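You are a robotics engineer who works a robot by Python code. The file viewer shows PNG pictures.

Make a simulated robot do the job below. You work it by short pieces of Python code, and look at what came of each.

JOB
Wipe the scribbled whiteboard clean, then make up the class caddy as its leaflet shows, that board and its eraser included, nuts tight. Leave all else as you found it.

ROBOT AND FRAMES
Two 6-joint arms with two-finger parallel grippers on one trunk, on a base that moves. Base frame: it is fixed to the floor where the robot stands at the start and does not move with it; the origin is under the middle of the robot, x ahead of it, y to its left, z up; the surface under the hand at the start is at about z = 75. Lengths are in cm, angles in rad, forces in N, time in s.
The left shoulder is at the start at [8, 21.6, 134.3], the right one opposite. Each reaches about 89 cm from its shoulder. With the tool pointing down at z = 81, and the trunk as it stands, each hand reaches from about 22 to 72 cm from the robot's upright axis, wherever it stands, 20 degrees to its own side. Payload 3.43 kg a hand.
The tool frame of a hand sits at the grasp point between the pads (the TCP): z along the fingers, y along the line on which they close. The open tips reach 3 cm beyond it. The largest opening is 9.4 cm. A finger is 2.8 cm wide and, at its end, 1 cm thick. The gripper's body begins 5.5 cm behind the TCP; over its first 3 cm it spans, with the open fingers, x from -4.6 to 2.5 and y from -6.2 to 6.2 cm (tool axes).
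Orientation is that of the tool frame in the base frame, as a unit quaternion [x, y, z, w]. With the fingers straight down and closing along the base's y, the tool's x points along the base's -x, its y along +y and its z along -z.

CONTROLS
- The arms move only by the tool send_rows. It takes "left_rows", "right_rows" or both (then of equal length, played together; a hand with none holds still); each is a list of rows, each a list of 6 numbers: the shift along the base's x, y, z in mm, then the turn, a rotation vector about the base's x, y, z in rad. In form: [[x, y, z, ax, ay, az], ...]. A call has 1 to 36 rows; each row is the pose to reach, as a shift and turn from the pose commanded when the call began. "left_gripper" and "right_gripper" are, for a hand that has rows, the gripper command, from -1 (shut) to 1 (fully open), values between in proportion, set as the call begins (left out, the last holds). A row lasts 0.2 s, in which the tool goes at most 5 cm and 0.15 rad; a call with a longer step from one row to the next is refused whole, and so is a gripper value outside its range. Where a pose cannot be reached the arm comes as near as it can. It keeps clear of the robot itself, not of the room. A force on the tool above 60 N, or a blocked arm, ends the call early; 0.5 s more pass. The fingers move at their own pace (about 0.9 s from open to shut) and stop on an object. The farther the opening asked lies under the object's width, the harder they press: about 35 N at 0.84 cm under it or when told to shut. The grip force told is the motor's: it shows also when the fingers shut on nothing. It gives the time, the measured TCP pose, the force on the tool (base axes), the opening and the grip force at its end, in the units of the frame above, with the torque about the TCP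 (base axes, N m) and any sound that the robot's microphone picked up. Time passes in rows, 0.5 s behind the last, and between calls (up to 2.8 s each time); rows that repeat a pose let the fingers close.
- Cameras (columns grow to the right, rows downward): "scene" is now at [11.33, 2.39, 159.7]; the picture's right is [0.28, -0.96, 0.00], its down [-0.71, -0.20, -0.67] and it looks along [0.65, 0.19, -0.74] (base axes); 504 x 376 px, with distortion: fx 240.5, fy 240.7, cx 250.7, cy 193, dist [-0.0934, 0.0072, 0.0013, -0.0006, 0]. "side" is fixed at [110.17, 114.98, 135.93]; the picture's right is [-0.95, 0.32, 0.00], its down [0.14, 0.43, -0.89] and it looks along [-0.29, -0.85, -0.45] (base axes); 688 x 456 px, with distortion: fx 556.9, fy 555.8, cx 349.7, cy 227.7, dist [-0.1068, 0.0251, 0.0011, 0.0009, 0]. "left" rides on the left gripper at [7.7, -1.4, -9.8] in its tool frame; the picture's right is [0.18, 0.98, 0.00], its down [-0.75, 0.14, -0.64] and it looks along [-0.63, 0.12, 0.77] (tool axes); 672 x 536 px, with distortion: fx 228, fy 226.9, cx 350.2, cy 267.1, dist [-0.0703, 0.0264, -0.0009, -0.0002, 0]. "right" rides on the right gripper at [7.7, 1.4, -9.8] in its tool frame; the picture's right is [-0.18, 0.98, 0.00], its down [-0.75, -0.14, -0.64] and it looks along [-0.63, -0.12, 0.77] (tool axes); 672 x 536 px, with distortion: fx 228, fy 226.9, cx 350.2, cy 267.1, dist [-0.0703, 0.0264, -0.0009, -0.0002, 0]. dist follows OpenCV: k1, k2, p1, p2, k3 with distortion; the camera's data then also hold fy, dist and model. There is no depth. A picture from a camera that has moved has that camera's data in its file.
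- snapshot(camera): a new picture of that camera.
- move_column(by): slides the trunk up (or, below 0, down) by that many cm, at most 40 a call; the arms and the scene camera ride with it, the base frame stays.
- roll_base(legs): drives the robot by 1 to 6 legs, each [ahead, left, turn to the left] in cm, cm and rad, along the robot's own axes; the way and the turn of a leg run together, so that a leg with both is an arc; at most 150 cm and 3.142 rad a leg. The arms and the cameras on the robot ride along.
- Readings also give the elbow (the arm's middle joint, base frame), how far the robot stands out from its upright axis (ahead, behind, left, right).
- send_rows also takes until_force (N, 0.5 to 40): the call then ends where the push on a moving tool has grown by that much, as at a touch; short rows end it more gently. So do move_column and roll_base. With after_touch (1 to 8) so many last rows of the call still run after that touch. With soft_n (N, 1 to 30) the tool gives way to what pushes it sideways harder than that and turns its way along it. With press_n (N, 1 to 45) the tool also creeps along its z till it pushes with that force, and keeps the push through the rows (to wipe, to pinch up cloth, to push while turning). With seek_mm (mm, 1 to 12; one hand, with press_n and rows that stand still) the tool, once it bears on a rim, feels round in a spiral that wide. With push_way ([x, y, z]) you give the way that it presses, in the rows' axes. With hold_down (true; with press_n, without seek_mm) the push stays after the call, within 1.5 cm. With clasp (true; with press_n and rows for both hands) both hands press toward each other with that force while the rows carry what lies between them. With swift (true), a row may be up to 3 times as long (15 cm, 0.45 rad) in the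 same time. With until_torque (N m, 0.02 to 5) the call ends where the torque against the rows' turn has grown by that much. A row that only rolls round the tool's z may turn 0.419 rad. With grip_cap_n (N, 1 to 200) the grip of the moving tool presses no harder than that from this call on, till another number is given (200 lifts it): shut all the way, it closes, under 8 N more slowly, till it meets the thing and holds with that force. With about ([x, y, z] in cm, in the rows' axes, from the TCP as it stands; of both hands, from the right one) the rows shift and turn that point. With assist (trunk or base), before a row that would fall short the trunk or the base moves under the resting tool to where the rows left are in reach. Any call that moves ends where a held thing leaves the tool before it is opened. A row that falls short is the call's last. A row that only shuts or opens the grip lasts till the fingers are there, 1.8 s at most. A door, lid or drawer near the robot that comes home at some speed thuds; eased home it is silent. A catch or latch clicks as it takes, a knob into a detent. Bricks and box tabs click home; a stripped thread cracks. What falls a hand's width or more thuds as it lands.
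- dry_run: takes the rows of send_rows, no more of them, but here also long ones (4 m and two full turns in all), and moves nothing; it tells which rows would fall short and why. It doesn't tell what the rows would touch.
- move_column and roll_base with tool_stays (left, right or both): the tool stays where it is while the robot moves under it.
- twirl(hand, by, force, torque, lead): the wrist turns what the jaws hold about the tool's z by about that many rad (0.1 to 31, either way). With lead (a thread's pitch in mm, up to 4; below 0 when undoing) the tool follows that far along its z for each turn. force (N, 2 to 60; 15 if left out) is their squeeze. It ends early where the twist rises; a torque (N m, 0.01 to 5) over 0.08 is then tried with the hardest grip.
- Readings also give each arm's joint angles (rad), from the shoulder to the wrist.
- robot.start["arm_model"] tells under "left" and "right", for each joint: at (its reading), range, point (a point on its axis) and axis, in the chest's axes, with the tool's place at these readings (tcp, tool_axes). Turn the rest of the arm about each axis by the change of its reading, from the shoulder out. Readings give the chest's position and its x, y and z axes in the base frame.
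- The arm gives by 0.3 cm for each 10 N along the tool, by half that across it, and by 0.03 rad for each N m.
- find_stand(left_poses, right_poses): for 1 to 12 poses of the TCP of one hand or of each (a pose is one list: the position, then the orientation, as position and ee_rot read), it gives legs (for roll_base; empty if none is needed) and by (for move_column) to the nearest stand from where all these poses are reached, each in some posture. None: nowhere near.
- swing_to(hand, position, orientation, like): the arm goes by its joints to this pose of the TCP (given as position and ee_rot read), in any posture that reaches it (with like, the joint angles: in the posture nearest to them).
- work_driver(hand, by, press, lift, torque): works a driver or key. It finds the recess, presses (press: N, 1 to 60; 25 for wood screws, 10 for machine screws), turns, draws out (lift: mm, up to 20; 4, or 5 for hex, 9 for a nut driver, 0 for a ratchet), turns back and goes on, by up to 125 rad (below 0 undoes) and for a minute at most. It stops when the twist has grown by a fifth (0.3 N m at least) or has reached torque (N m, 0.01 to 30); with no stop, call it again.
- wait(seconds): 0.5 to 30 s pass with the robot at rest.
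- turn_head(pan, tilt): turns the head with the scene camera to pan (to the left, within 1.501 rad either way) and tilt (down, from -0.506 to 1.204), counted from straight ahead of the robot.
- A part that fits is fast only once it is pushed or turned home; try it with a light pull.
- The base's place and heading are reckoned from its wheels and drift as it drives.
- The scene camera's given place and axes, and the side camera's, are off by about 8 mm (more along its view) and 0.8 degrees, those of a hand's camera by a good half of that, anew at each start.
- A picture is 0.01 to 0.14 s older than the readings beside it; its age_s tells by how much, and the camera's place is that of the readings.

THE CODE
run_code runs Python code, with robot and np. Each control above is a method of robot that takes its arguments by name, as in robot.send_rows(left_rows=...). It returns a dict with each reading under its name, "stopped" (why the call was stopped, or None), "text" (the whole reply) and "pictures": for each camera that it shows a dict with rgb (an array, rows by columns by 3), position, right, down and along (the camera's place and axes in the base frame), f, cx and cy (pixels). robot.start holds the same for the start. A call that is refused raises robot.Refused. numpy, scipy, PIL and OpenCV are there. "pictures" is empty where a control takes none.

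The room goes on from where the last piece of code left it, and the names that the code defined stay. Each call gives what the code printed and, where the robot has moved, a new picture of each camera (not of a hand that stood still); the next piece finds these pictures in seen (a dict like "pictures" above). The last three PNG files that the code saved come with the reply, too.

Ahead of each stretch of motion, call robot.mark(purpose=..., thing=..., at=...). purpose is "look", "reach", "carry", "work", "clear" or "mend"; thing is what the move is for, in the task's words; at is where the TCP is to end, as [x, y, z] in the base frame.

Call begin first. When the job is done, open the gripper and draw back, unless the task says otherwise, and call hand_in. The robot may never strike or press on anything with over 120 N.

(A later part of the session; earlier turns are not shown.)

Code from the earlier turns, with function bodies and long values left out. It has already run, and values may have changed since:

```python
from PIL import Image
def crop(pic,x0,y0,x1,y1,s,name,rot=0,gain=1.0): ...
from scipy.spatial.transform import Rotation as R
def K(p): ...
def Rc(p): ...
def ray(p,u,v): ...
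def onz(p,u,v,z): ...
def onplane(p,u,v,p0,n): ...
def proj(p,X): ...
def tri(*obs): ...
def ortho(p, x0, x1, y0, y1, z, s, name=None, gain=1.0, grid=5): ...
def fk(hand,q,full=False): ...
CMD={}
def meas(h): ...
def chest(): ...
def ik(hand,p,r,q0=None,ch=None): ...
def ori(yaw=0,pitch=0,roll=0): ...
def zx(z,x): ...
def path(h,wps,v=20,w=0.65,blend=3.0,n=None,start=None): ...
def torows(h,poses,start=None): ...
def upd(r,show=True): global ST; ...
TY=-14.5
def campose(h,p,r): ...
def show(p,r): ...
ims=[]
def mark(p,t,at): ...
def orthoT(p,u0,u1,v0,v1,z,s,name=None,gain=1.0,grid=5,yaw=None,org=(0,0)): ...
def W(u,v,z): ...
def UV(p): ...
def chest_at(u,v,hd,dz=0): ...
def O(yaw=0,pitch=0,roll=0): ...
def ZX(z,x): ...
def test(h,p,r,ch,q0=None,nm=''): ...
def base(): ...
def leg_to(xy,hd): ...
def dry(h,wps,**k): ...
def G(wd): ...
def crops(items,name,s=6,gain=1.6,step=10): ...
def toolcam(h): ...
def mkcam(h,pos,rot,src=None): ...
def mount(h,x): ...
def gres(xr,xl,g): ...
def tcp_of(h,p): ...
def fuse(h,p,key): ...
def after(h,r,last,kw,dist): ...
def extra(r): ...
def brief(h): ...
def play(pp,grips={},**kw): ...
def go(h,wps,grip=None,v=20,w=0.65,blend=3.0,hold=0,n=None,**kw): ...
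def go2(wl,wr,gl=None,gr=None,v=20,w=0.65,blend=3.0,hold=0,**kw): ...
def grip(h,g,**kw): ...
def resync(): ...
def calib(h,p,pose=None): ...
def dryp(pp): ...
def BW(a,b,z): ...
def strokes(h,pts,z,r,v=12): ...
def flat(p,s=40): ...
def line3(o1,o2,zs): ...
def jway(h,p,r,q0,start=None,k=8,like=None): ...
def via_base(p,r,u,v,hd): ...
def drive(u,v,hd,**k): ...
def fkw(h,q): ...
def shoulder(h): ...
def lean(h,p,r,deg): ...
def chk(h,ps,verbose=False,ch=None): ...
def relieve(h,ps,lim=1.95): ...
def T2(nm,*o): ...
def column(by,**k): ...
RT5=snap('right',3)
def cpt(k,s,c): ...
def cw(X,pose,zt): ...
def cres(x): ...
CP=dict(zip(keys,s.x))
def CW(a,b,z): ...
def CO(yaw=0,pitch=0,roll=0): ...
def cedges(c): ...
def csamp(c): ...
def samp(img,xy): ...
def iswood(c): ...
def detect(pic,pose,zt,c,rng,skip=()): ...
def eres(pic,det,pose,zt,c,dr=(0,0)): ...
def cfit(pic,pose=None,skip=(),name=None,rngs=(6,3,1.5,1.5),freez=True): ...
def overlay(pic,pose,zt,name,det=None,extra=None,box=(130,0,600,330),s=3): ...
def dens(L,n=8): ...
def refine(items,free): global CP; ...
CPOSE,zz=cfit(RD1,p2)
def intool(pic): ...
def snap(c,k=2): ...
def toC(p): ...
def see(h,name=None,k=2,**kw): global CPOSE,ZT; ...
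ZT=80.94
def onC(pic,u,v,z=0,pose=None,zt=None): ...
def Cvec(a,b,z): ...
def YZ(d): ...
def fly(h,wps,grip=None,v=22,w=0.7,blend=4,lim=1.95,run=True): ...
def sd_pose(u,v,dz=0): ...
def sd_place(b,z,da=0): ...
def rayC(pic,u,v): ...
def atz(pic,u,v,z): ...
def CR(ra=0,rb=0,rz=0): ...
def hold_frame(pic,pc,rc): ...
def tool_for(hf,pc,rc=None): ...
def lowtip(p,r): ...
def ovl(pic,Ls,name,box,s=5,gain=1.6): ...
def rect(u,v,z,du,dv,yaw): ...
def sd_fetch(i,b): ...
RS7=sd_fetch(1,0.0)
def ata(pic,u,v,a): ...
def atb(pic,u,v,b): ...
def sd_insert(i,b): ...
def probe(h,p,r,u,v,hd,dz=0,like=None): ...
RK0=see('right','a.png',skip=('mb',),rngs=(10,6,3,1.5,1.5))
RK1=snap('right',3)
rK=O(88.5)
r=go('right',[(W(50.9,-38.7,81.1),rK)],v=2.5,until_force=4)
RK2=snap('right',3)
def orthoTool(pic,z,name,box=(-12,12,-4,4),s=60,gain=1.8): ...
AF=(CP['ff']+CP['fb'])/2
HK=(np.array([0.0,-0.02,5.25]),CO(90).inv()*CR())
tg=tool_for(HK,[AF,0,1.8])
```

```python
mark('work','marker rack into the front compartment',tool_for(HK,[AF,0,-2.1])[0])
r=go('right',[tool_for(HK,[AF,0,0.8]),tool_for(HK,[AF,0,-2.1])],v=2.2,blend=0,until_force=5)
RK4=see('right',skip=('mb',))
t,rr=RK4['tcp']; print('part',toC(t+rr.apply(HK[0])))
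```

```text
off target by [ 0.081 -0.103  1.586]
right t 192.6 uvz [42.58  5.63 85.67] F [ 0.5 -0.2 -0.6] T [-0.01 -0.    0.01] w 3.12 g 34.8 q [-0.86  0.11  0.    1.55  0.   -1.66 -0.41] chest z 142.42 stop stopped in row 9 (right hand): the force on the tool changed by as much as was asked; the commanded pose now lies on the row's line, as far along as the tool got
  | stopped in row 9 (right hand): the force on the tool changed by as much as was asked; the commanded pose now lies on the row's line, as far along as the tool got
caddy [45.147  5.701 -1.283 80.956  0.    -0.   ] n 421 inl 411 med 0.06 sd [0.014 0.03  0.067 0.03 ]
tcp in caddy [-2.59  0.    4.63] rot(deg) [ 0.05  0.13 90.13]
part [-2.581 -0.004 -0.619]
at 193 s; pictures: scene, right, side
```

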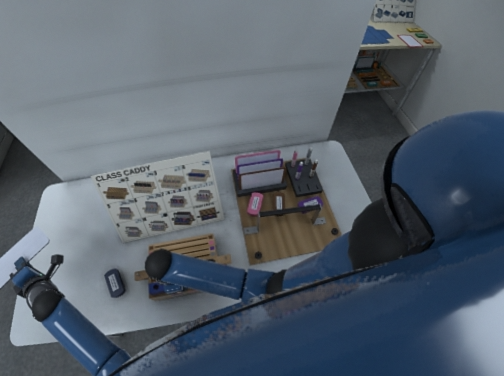

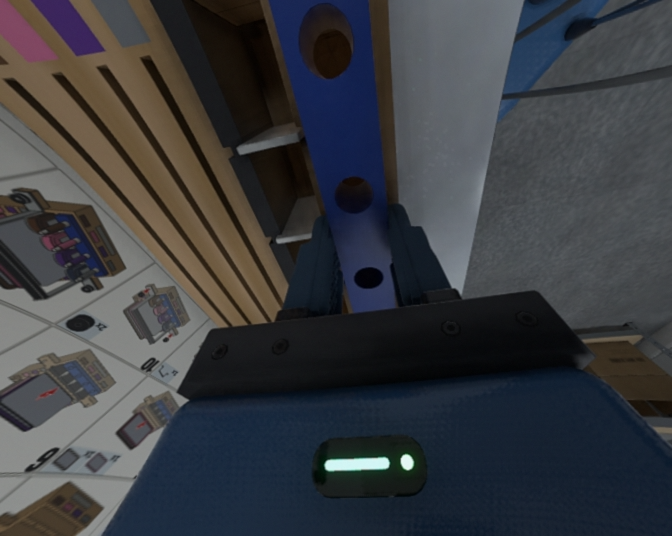

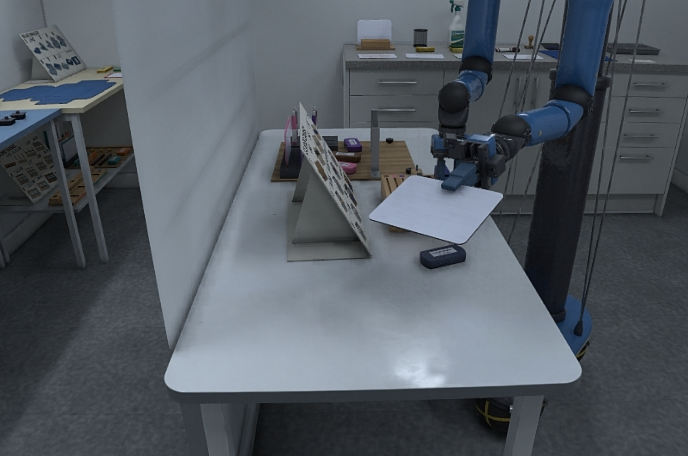

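```python
mark('clear','marker rack',CMD['right'][0])
grip('right',G(3.7))
RK5=see('right',k=3,skip=('mb',))
for z in(1.0,1.3,1.6):
    im=orthoT(RK5,-6,1.5,-12,8,ZT+z,45,None,1.8,1,yaw=TY+CPOSE[2],org=W(CPOSE[0],CPOSE[1],0)[:2])
    ims=[im] if z==1.0 else ims+[im]
Image.fromarray(np.vstack(ims)).save('a.png')
```

```text
right t 193.3 uvz [42.57  5.63 85.66] F [-0.1  0.6  0.6] T [ 0.04 -0.02  0.01] w 3.74 g 0.1 q [-0.86  0.11  0.    1.55  0.   -1.66 -0.41] chest z 142.43 stop None
caddy [45.155  5.694 -1.308 80.95   0.     0.   ] n 421 inl 412 med 0.06 sd [0.014 0.033 0.074 0.029]
tcp in caddy [-2.6   0.01  4.63] rot(deg) [ 0.03  0.11 90.16]
at 193 s; pictures: scene, right, side, a.png
```

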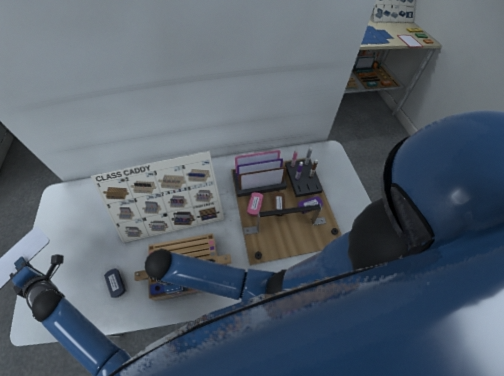

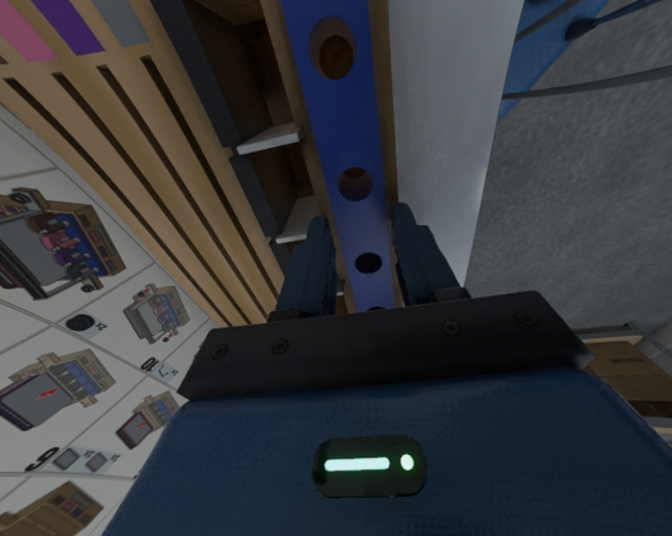

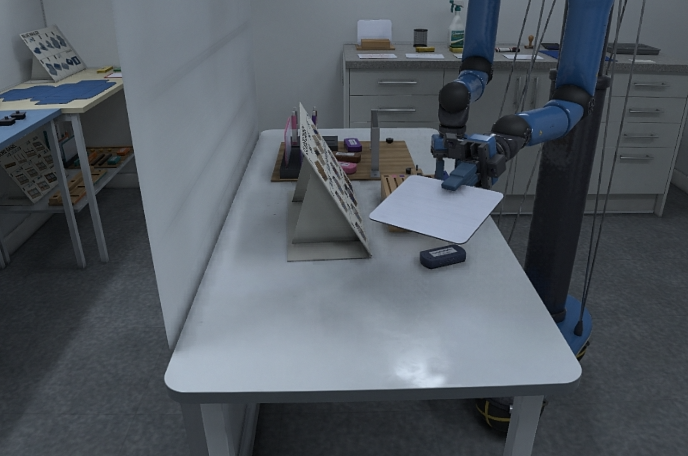

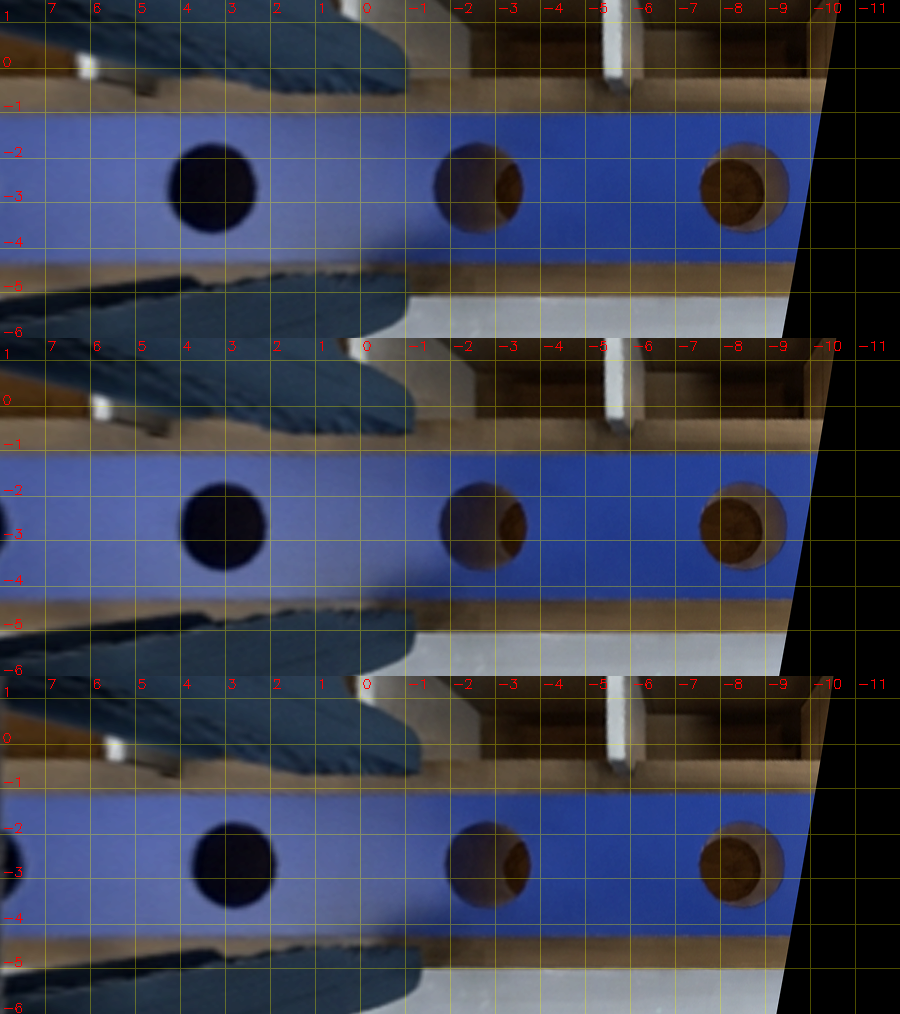

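```python
sv=(CPOSE.copy(),ZT)
CPOSE,ZT=np.array([45.346,5.62,-1.451]),81.0
crops([(RS7,465,45,525,115),(RS7,205,105,265,165)],'a.png',11,2.6,5)
CPOSE,ZT=sv
crops([(RT5,365,160,480,310),(RK0,0,240,240,370)],'b.png',4.2,1.8,10)
```

```text
at 193 s; pictures: a.png, b.png
```

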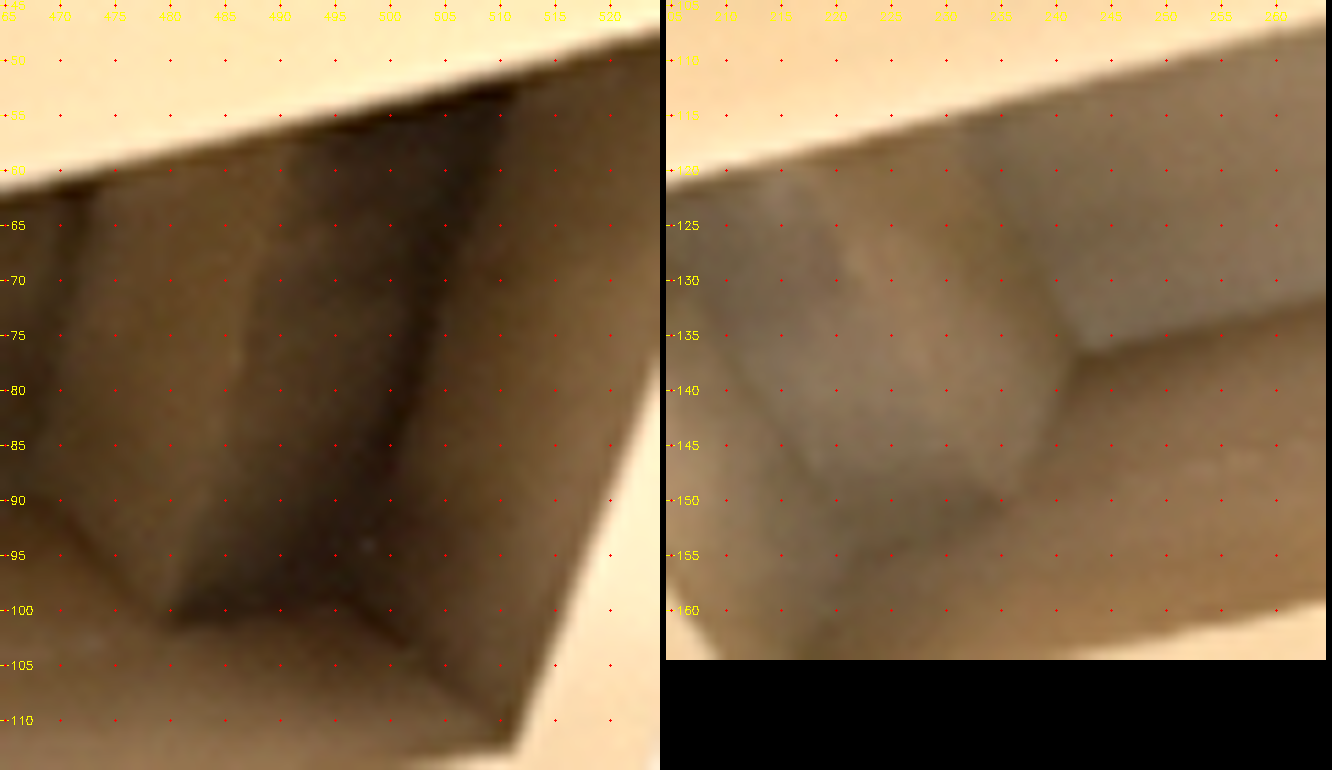

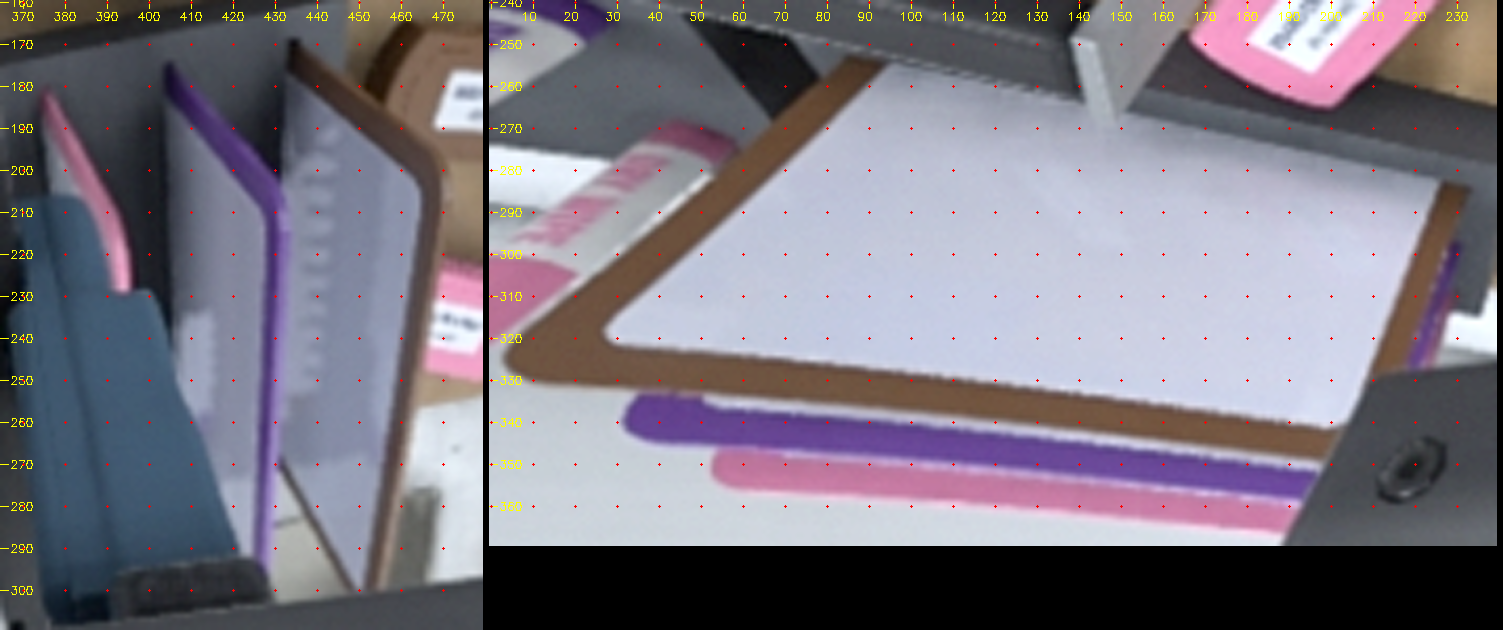

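```python
sv=(CPOSE.copy(),ZT); CPOSE,ZT=np.array([45.346,5.62,-1.451]),81.0
print('ledge',[ata(RS7,*x,CP['fb']).round(2) for x in[(479.5,101.8),(495,99.5),(236.5,150.5),(467,90),(242,137)]]); CPOSE,ZT=sv
for nm,x,y in(('brown',(434.3,172),(462,250)),('purple',(405,177),(429.5,250)),('pink',(375.3,181.5),(394,225))):
    print(nm,UV(onz(RT5,*x,78.3)).round(2),UV(onz(RT5,*y,89.8)).round(2))
print('brown L end',UV(onz(RT5,431,270,78.3)),UV(onz(RK0,232,283,78.3)),'top edge',[UV(onplane(RK0,*x,W(76.6,-31,0),W(1,0,0))).round(2) for x in[(30,330.5),(190,348.5)]])
OBS={}
def obox(nm,u0,u1,v0,v1,z0,z1,yaw=0): OBS[nm]=(W((u0+u1)/2,(v0+v1)/2,(z0+z1)/2),R.from_euler('z',TY+yaw,degrees=True),np.abs([u1-u0,v1-v0,z1-z0])/2)
def cbox(nm,a0,a1,b0,b1,z0,z1): OBS[nm]=(CW((a0+a1)/2,(b0+b1)/2,(z0+z1)/2),CR(),np.abs([a1-a0,b1-b0,z1-z0])/2)
obox('table',30,97,-78,73,70,75.05); obox('tray',44.5,90,-58.5,-18.5,75,75.8,-2); obox('wall',99,105,-80,80,70,200)
obox('hbar',56.5,58.5,-47.4,-24.4,88.4,89.9,-5); obox('hlegL',57.3,59.7,-24.8,-24.3,75,89.9,-5); obox('hlegR',55.2,57.6,-47.3,-46.8,75,89.9,-5)
obox('brack',74.3,87.5,-42,-19.8,75,78.3,-2); obox('block',69.2,87,-57,-44.4,75,78.3,-2)
for nm,u in(('brown',76.7),('purple',81.1),('pink',85.6)): obox('b_'+nm,u-.2,u+.2,-40.6,-21,75,89.9,-2)
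MK={'pink':(84.17,-47.5),'grey':(84.0,-53.85),'purple':(77.3,-47.15),'brown':(77.0,-53.6)}
for nm,(u,v) in MK.items(): obox('m_'+nm,u-.9,u+.9,v-.9,v+.9,75,89.7)
cbox('caddy',-5.25,13.9,-12.2,12.2,-6,0); cbox('div',-4.3,3.9,-11.2,11.2,-1,1.5); cbox('ears',1.7,4.75,-17.15,17.15,-2,0)
for s in(-1,1): cbox('stud%d'%s,2.9,3.5,s*15.45-.3,s*15.45+.3,0,1.8)
OBS['leaflet']=(W(72.4,7.5,88),R.from_euler('z',TY-0.5,degrees=True)*R.from_euler('y',30.5,degrees=True),np.array([.4,21.5,15.2]))
obox('stand',66,84,-13.5,29,75,76); obox('stand2',78,84,-8,22,75,96)
def boxpts(x0,x1,y0,y1,z0,z1,st=1.2):
    g=[np.linspace(a,b,max(2,int(abs(b-a)/st)+1)) for a,b in((x0,x1),(y0,y1),(z0,z1))]
    Pq=np.stack(np.meshgrid(*g,indexing='ij'),-1).reshape(-1,3)
    m=np.zeros(len(Pq),bool)
    for i,(a,b) in enumerate(((x0,x1),(y0,y1),(z0,z1))): m|=np.isclose(Pq[:,i],a)|np.isclose(Pq[:,i],b)
    return Pq[m]
def handpts(w,h='right'):
    s=1 if h=='right' else -1
    L=[boxpts(-2.45,2.45,-4.52,4.52,-11.5,-5.5),boxpts(-4.6,-2.45,-1.7,1.7,-11,-5.5),boxpts(5.6,10,s*.9-1.9,s*.9+1.9,-13,-8.3),boxpts(-3.8,3.8,-3.8,3.8,-25,-11.5,2)]
    for k in(-1,1): L+=[boxpts(-1.4,1.4,k*w/2,k*(w/2+1),0.5,3,.7),boxpts(-1.5,1.5,k*w/2,k*(w/2+1.5),-5.5,0.5,.7)]
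    return np.vstack(L)
def clear(ps,pts,skip=(),top=4,sub=2):
    out={}
    for i in range(len(ps)):
        for f in (np.arange(1,sub+1)/sub if i else [1.]):
            a=ps[i-1] if i else ps[0]; p=a[0]+(ps[i][0]-a[0])*f; r=R.from_rotvec(f*(ps[i][1]*a[1].inv()).as_rotvec())*a[1]; X=p+r.apply(pts)
            for nm,(c,rr,hh) in OBS.items():
                if nm in skip: continue
                q=np.abs(rr.inv().apply(X-c))-hh; d=(np.linalg.norm(np.maximum(q,0),axis=1)+np.minimum(q.max(1),0)).min()
                if d<out.get(nm,(99,))[0]: out[nm]=(round(float(d),2),i)
    o=sorted(out.items(),key=lambda x:x[1][0])[:top]; print('clear',o); return o[0][1][0]
rB=O(88)
wr=[(CMD['right'][0]+[0,0,5],CMD['right'][1]),(W(58,-12,97),rB),(W(74,-29,97.5),rB),(W(76.7,-30.8,95),rB)]
ps=relieve('right',path('right',wr,22,.7,4)); clear(ps,handpts(2.4)); chk('right',ps)
```

```text
ledge [array([-0.94,  9.98, -2.51]), array([-0.94, 11.06, -2.41]), array([-0.94, -9.88, -2.57]), array([-0.94,  9.88, -5.01]), array([ -0.94, -10.02,  -5.02])]
brown [ 76.18 -39.9   78.3 ] [ 76.8  -33.37  89.8 ]
purple [ 80.69 -40.17  78.3 ] [ 81.12 -34.57  89.8 ]
pink [ 85.23 -40.55  78.3 ] [ 85.27 -39.33  89.8 ]
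brown L end [ 76.524 -19.844  78.3  ] [ 76.865 -21.065  78.3  ] top edge [array([ 76.6 , -38.41,  89.44]), array([ 76.6 , -23.18,  89.8 ])]
lean [0. 0. 0. 0. 1. 3. 4. 6. 6. 5. 4. 2. 0. 0. 0.]
clear [('div', (1.22, 0)), ('b_brown', (2.33, 14)), ('caddy', (2.72, 0)), ('b_purple', (2.9, 14))]
chk err 0.00 min [-0.85  0.02  0.    1.36  0.   -1.94 -1.55] max [ 0.29  0.45  0.    2.    0.   -1.7  -0.41]
at 193 s; pictures: none, as the robot has not moved
```

```python
import inspect
from PIL import Image
S1=snap('scene',2); S2=snap('side',2); S3=snap('right',1)
Image.fromarray(S1['rgb'].astype(np.uint8)).resize((1008,752),Image.LANCZOS).save('a.png')
Image.fromarray(S2['rgb'].astype(np.uint8)).resize((1376,912),Image.LANCZOS).save('b.png')
Image.fromarray(S3['rgb'].astype(np.uint8)).resize((1344,1072),Image.LANCZOS).save('c.png')
for k,v in OBS.items(): print(k,UV(v[0]).round(1),v[2].round(2))
print(CP)
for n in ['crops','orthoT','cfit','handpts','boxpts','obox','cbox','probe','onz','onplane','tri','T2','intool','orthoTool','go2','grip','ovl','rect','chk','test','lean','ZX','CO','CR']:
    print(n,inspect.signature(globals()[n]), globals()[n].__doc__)
```

```text
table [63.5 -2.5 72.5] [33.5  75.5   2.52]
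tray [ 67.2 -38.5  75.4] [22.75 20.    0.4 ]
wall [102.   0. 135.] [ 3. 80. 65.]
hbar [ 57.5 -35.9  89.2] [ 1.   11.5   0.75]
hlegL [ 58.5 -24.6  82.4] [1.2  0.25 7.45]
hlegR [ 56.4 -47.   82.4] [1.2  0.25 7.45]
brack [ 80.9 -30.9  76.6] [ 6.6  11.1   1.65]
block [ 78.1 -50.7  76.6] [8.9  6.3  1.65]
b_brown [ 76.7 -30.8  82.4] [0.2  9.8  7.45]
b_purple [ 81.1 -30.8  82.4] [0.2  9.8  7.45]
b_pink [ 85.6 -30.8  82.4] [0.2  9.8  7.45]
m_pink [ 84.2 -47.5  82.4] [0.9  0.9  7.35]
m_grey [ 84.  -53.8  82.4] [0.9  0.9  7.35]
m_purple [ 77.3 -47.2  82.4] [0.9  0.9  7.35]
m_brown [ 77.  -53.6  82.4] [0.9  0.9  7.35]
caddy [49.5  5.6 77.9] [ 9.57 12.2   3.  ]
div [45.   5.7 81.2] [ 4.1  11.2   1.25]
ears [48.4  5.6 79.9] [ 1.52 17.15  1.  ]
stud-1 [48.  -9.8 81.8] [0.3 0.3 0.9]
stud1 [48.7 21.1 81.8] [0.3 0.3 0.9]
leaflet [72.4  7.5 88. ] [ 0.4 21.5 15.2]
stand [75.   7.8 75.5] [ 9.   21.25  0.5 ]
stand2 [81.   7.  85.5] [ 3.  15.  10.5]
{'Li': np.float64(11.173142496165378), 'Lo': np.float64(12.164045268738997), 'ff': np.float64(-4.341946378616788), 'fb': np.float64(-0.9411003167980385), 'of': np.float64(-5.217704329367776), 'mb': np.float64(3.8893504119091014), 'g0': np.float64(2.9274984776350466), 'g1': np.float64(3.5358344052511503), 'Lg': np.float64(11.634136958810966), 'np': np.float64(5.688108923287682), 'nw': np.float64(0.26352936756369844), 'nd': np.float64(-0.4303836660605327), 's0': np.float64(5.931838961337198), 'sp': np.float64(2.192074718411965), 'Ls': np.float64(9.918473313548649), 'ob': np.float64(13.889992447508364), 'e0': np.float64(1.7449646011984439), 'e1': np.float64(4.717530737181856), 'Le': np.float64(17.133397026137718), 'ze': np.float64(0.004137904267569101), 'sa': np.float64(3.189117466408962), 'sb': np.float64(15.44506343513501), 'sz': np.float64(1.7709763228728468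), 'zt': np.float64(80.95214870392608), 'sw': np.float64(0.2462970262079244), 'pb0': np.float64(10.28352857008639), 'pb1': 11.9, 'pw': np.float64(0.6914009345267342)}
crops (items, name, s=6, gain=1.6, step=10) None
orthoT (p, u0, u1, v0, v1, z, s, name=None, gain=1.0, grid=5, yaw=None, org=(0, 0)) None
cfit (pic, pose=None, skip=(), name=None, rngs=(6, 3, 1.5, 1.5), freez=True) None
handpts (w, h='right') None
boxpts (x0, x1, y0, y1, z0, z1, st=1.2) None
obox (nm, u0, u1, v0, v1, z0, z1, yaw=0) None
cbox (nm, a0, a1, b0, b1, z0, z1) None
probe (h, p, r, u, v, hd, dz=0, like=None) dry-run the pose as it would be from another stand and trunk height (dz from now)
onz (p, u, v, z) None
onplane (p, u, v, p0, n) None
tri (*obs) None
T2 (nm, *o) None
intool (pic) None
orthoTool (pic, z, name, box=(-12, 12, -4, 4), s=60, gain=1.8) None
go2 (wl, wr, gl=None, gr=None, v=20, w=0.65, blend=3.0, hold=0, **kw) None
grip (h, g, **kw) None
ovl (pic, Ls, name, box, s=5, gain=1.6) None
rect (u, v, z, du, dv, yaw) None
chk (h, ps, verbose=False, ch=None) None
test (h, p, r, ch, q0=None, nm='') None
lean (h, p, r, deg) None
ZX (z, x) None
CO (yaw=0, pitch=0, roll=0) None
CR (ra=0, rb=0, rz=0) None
at 193 s; pictures: a.png, b.png, c.png
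```

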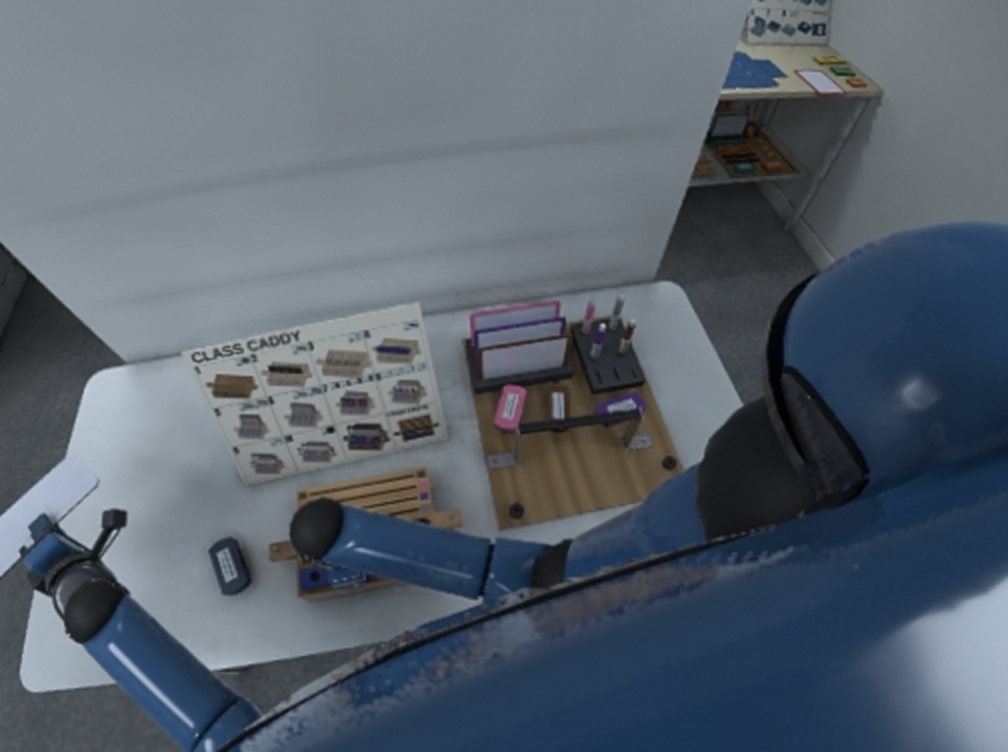

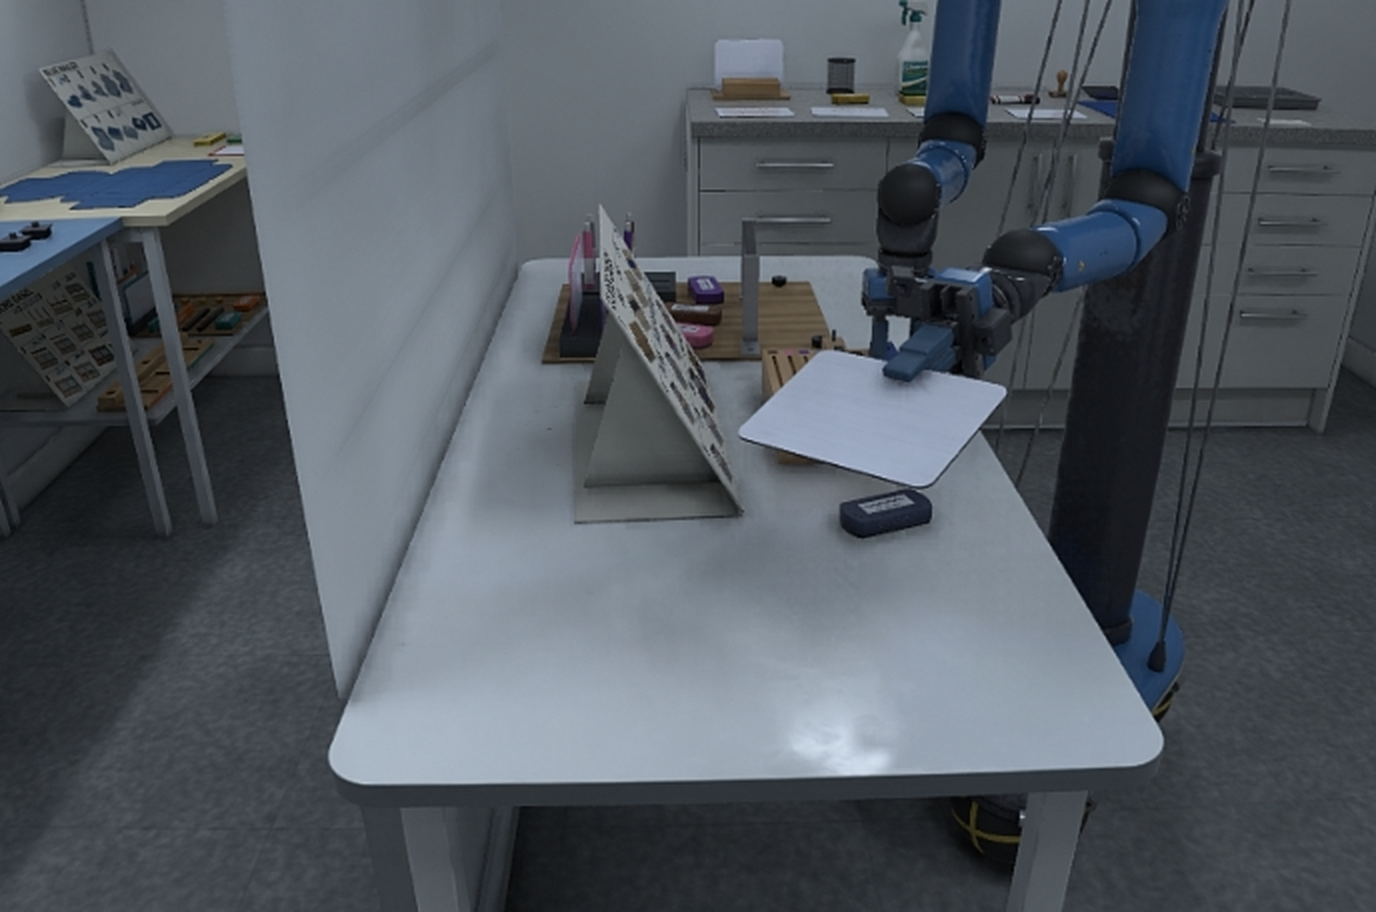

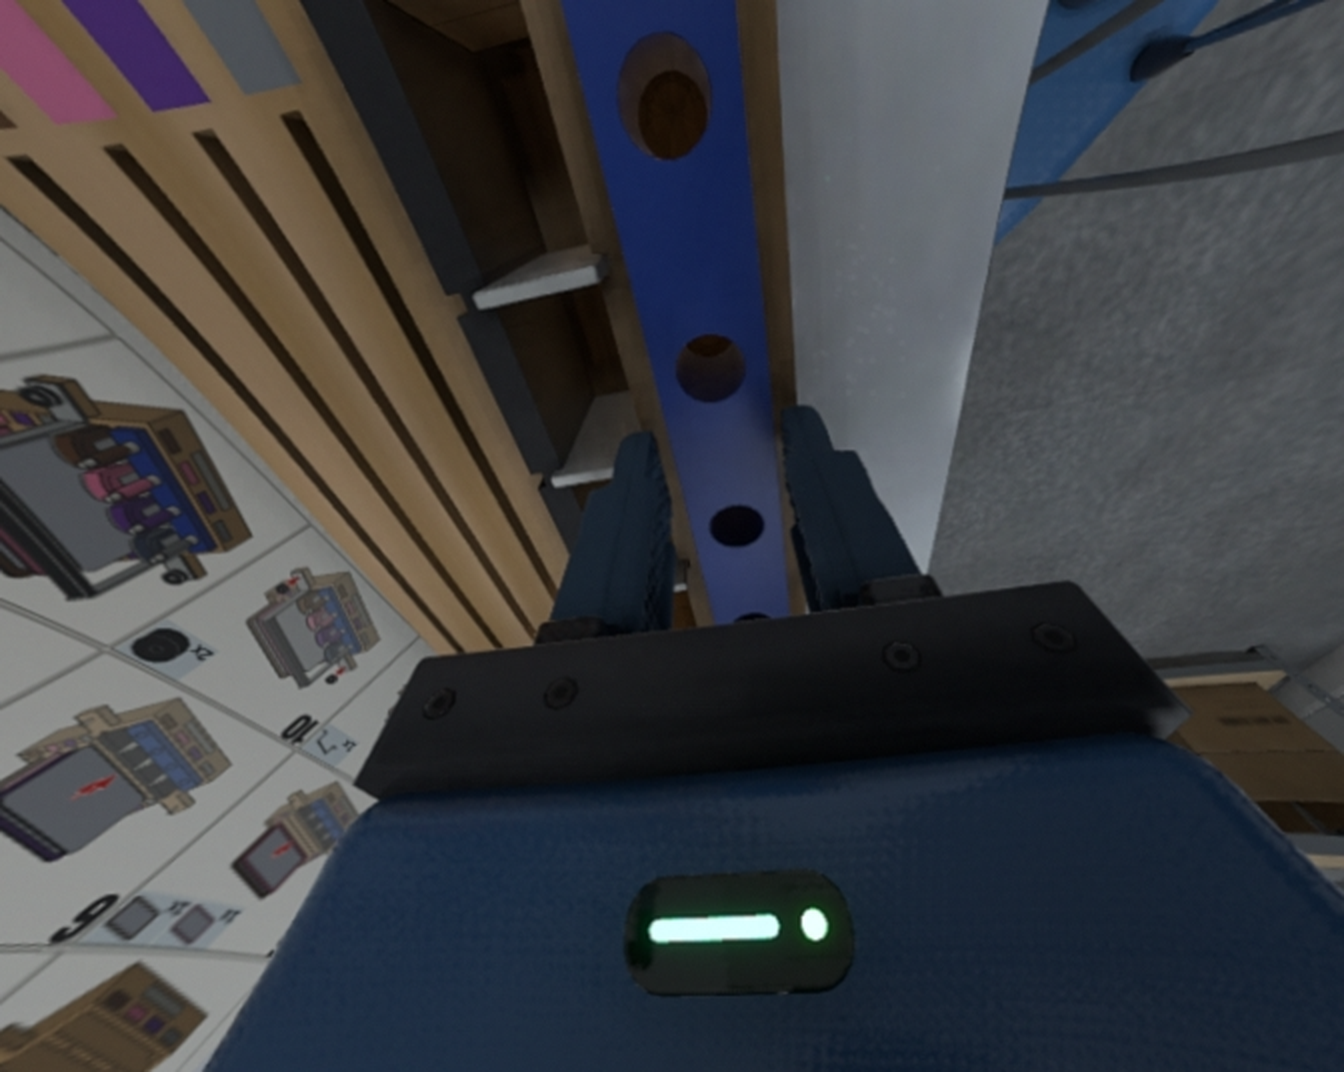

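```python
rB=O(88)
wps=[(CMD['right'][0]+[0,0,5],CMD['right'][1]),(W(58,-12,97),rB),(W(74,-29,97.5),rB),(W(76.7,-30.8,95),rB)]
ps=relieve('right',path('right',wps,22,0.7,4))
clear(ps[2:],handpts(3.7))
mark('reach','brown board',W(76.7,-30.8,90.8))
r=fly('right',wps,grip=G(2.4))
B1=snap('right',2)
Image.fromarray(B1['rgb'].astype(np.uint8)).resize((1344,1072),Image.LANCZOS).save('c.png')
```

```text
lean [0. 0. 0. 0. 1. 3. 4. 6. 6. 5. 4. 2. 0. 0. 0.]
clear [('b_purple', (2.5, 12)), ('b_brown', (2.67, 12)), ('div', (6.09, 0)), ('hlegL', (6.16, 7))]
lean [0. 0. 0. 0. 1. 3. 4. 6. 6. 5. 4. 2. 0. 0. 0.]
dry 15 every row is in reach
right t 196.7 uvz [ 76.7  -30.61  95.03] F [-0.2  0.4 -0.5] T [-0.01 -0.   -0.03] w 2.44 g 0.0 q [ 0.29  0.45  0.    1.37  0.   -1.81 -1.54] chest z 142.43 stop None
at 197 s; pictures: scene, right, side, c.png
```

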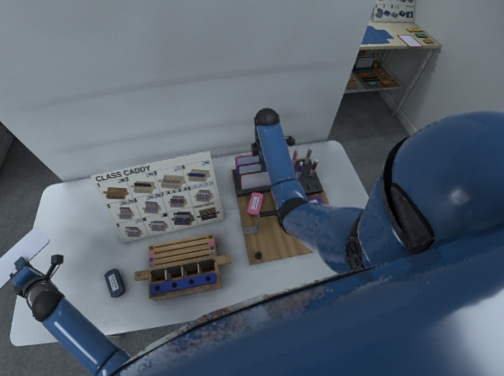

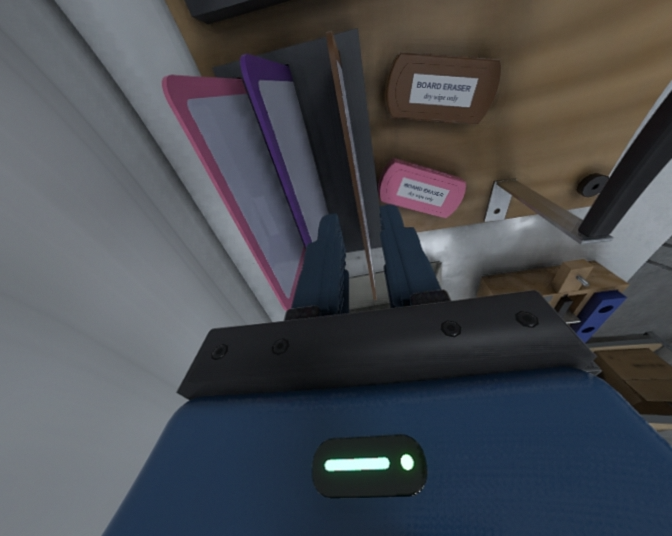

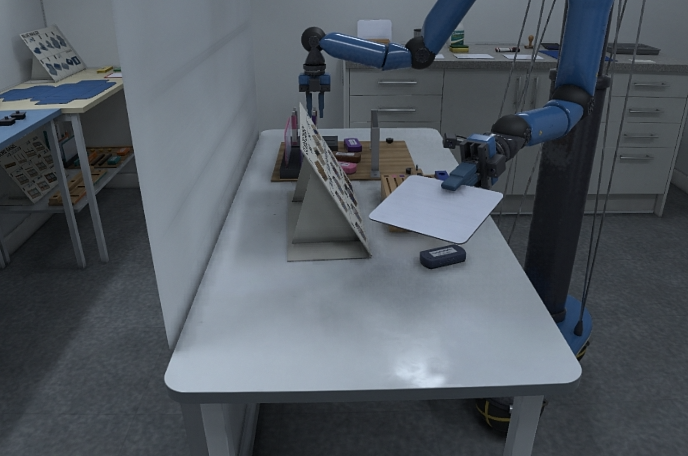

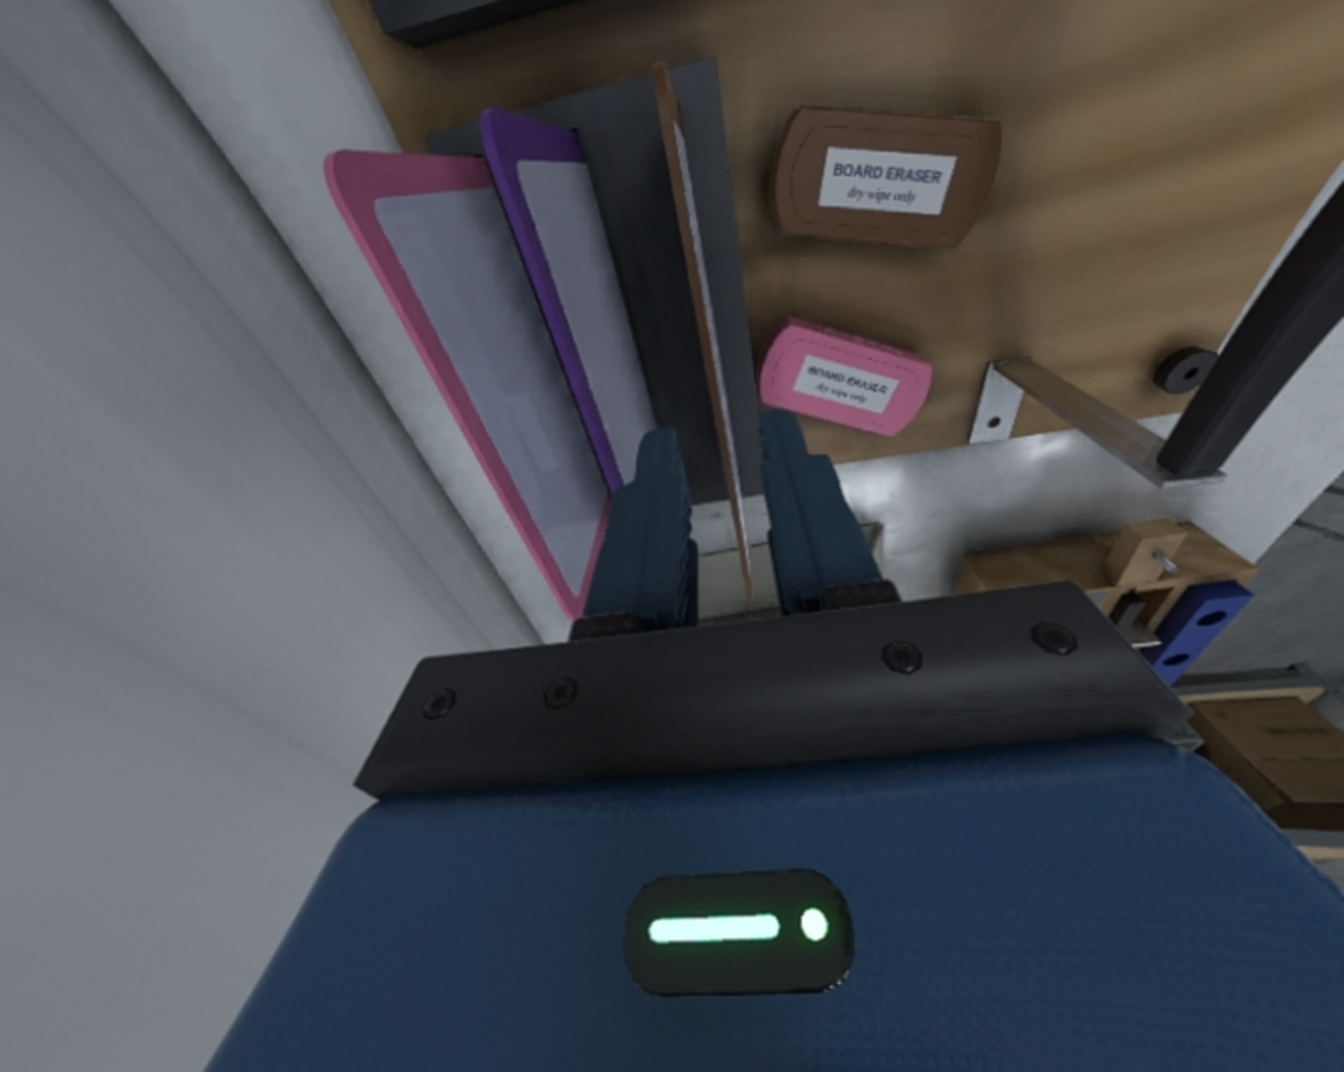

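```python
crops([(B1,310,20,390,130),(B1,340,220,420,330)],'a.png',s=8)
orthoT(B1,72,90,-44,-18,89.8,40,'b.png',gain=1.6,grid=1)
print(B1['position'],UV(B1['position']))
```

```text
[ 63.896 -55.629 104.464] [ 75.789 -37.859 104.464]
at 197 s; pictures: a.png, b.png
```

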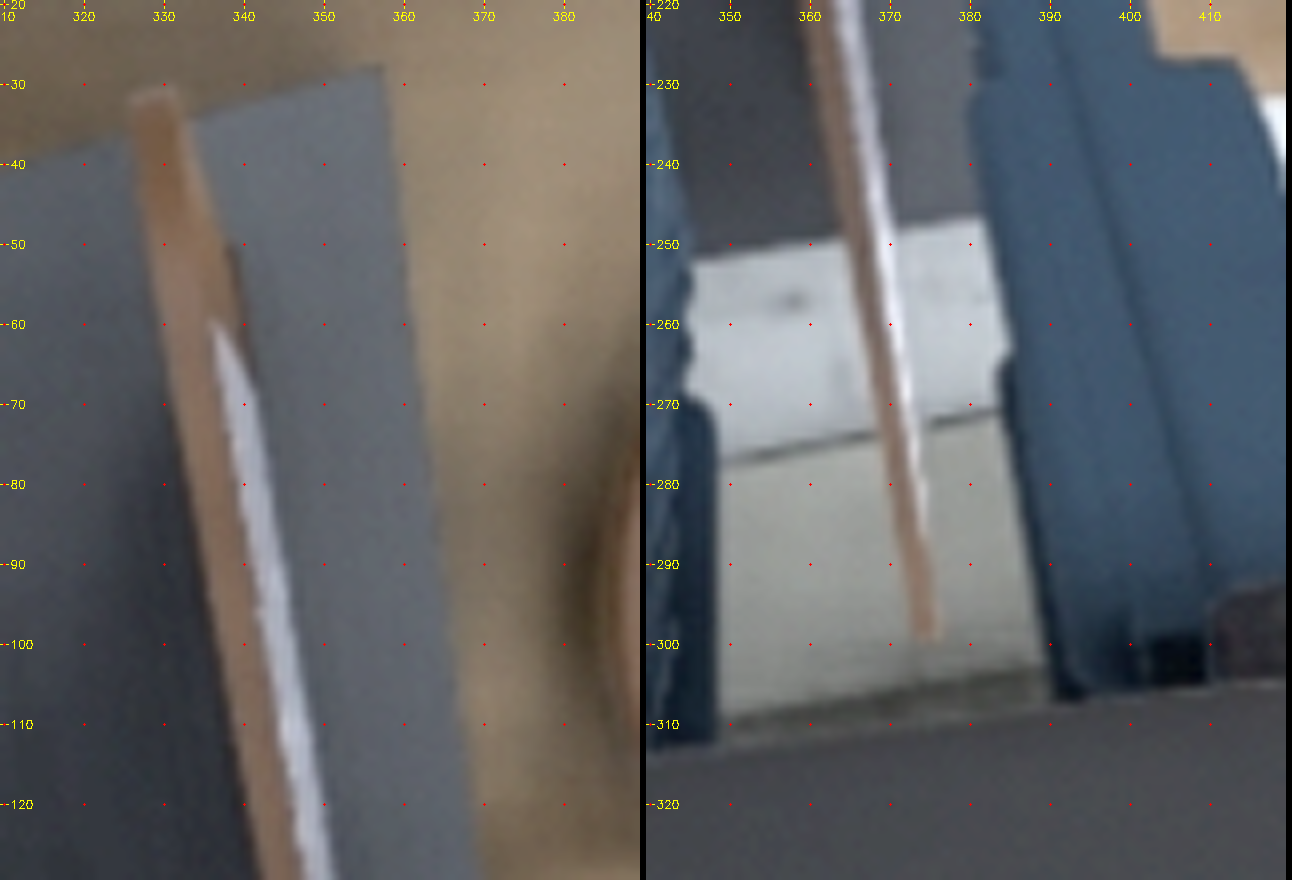

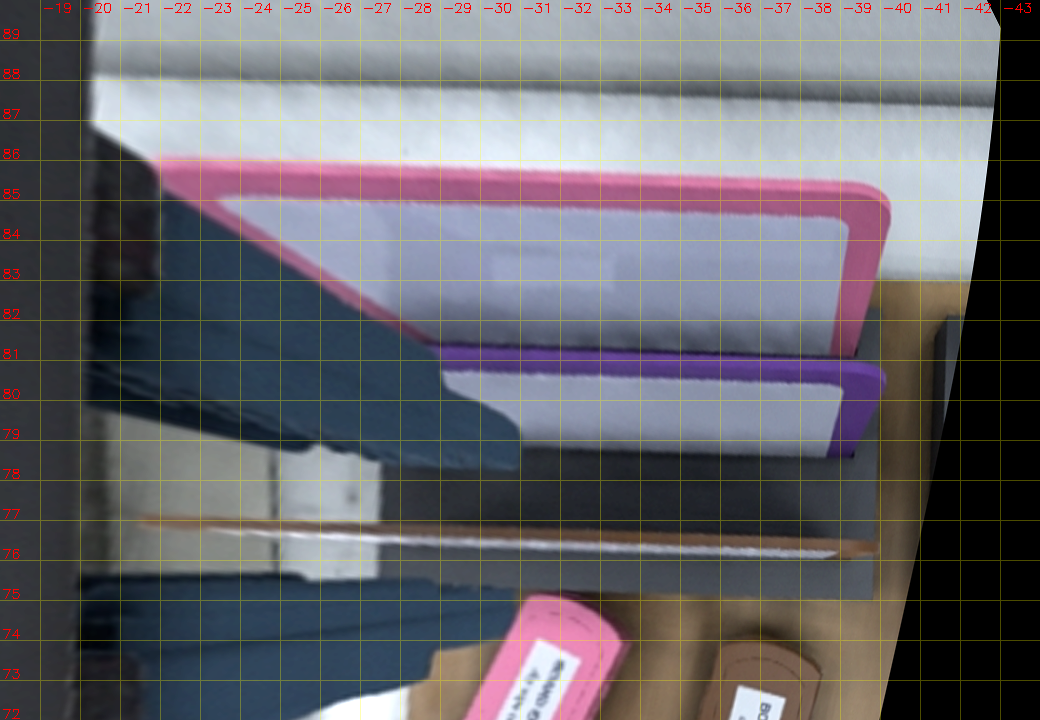

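```python
pg=W(76.67,-30.62,90.75)
mark('reach','brown board',pg)
r=go('right',[(pg,O(88))],v=10,grip=G(1.8))
r=grip('right',-1)
B2=snap('right',2)
Image.fromarray(B2['rgb'].astype(np.uint8)).resize((1344,1072),Image.LANCZOS).save('c.png')
```

```text
right t 198.0 uvz [ 76.77 -30.78  90.72] F [ 0.1 -0.2  0.6] T [-0.01 -0.05 -0.01] w 1.83 g 0.1 q [ 0.29  0.44  0.    1.24 -0.   -1.68 -1.55] chest z 142.43 stop None
right t 198.8 uvz [ 76.71 -30.75  90.7 ] F [ 0.2  0.1 -0.4] T [ 0.01 -0.02 -0.02] w 0.2 g 34.7 q [ 0.29  0.44  0.    1.25 -0.   -1.68 -1.55] chest z 142.43 stop None
at 199 s; pictures: scene, right, side, c.png
```

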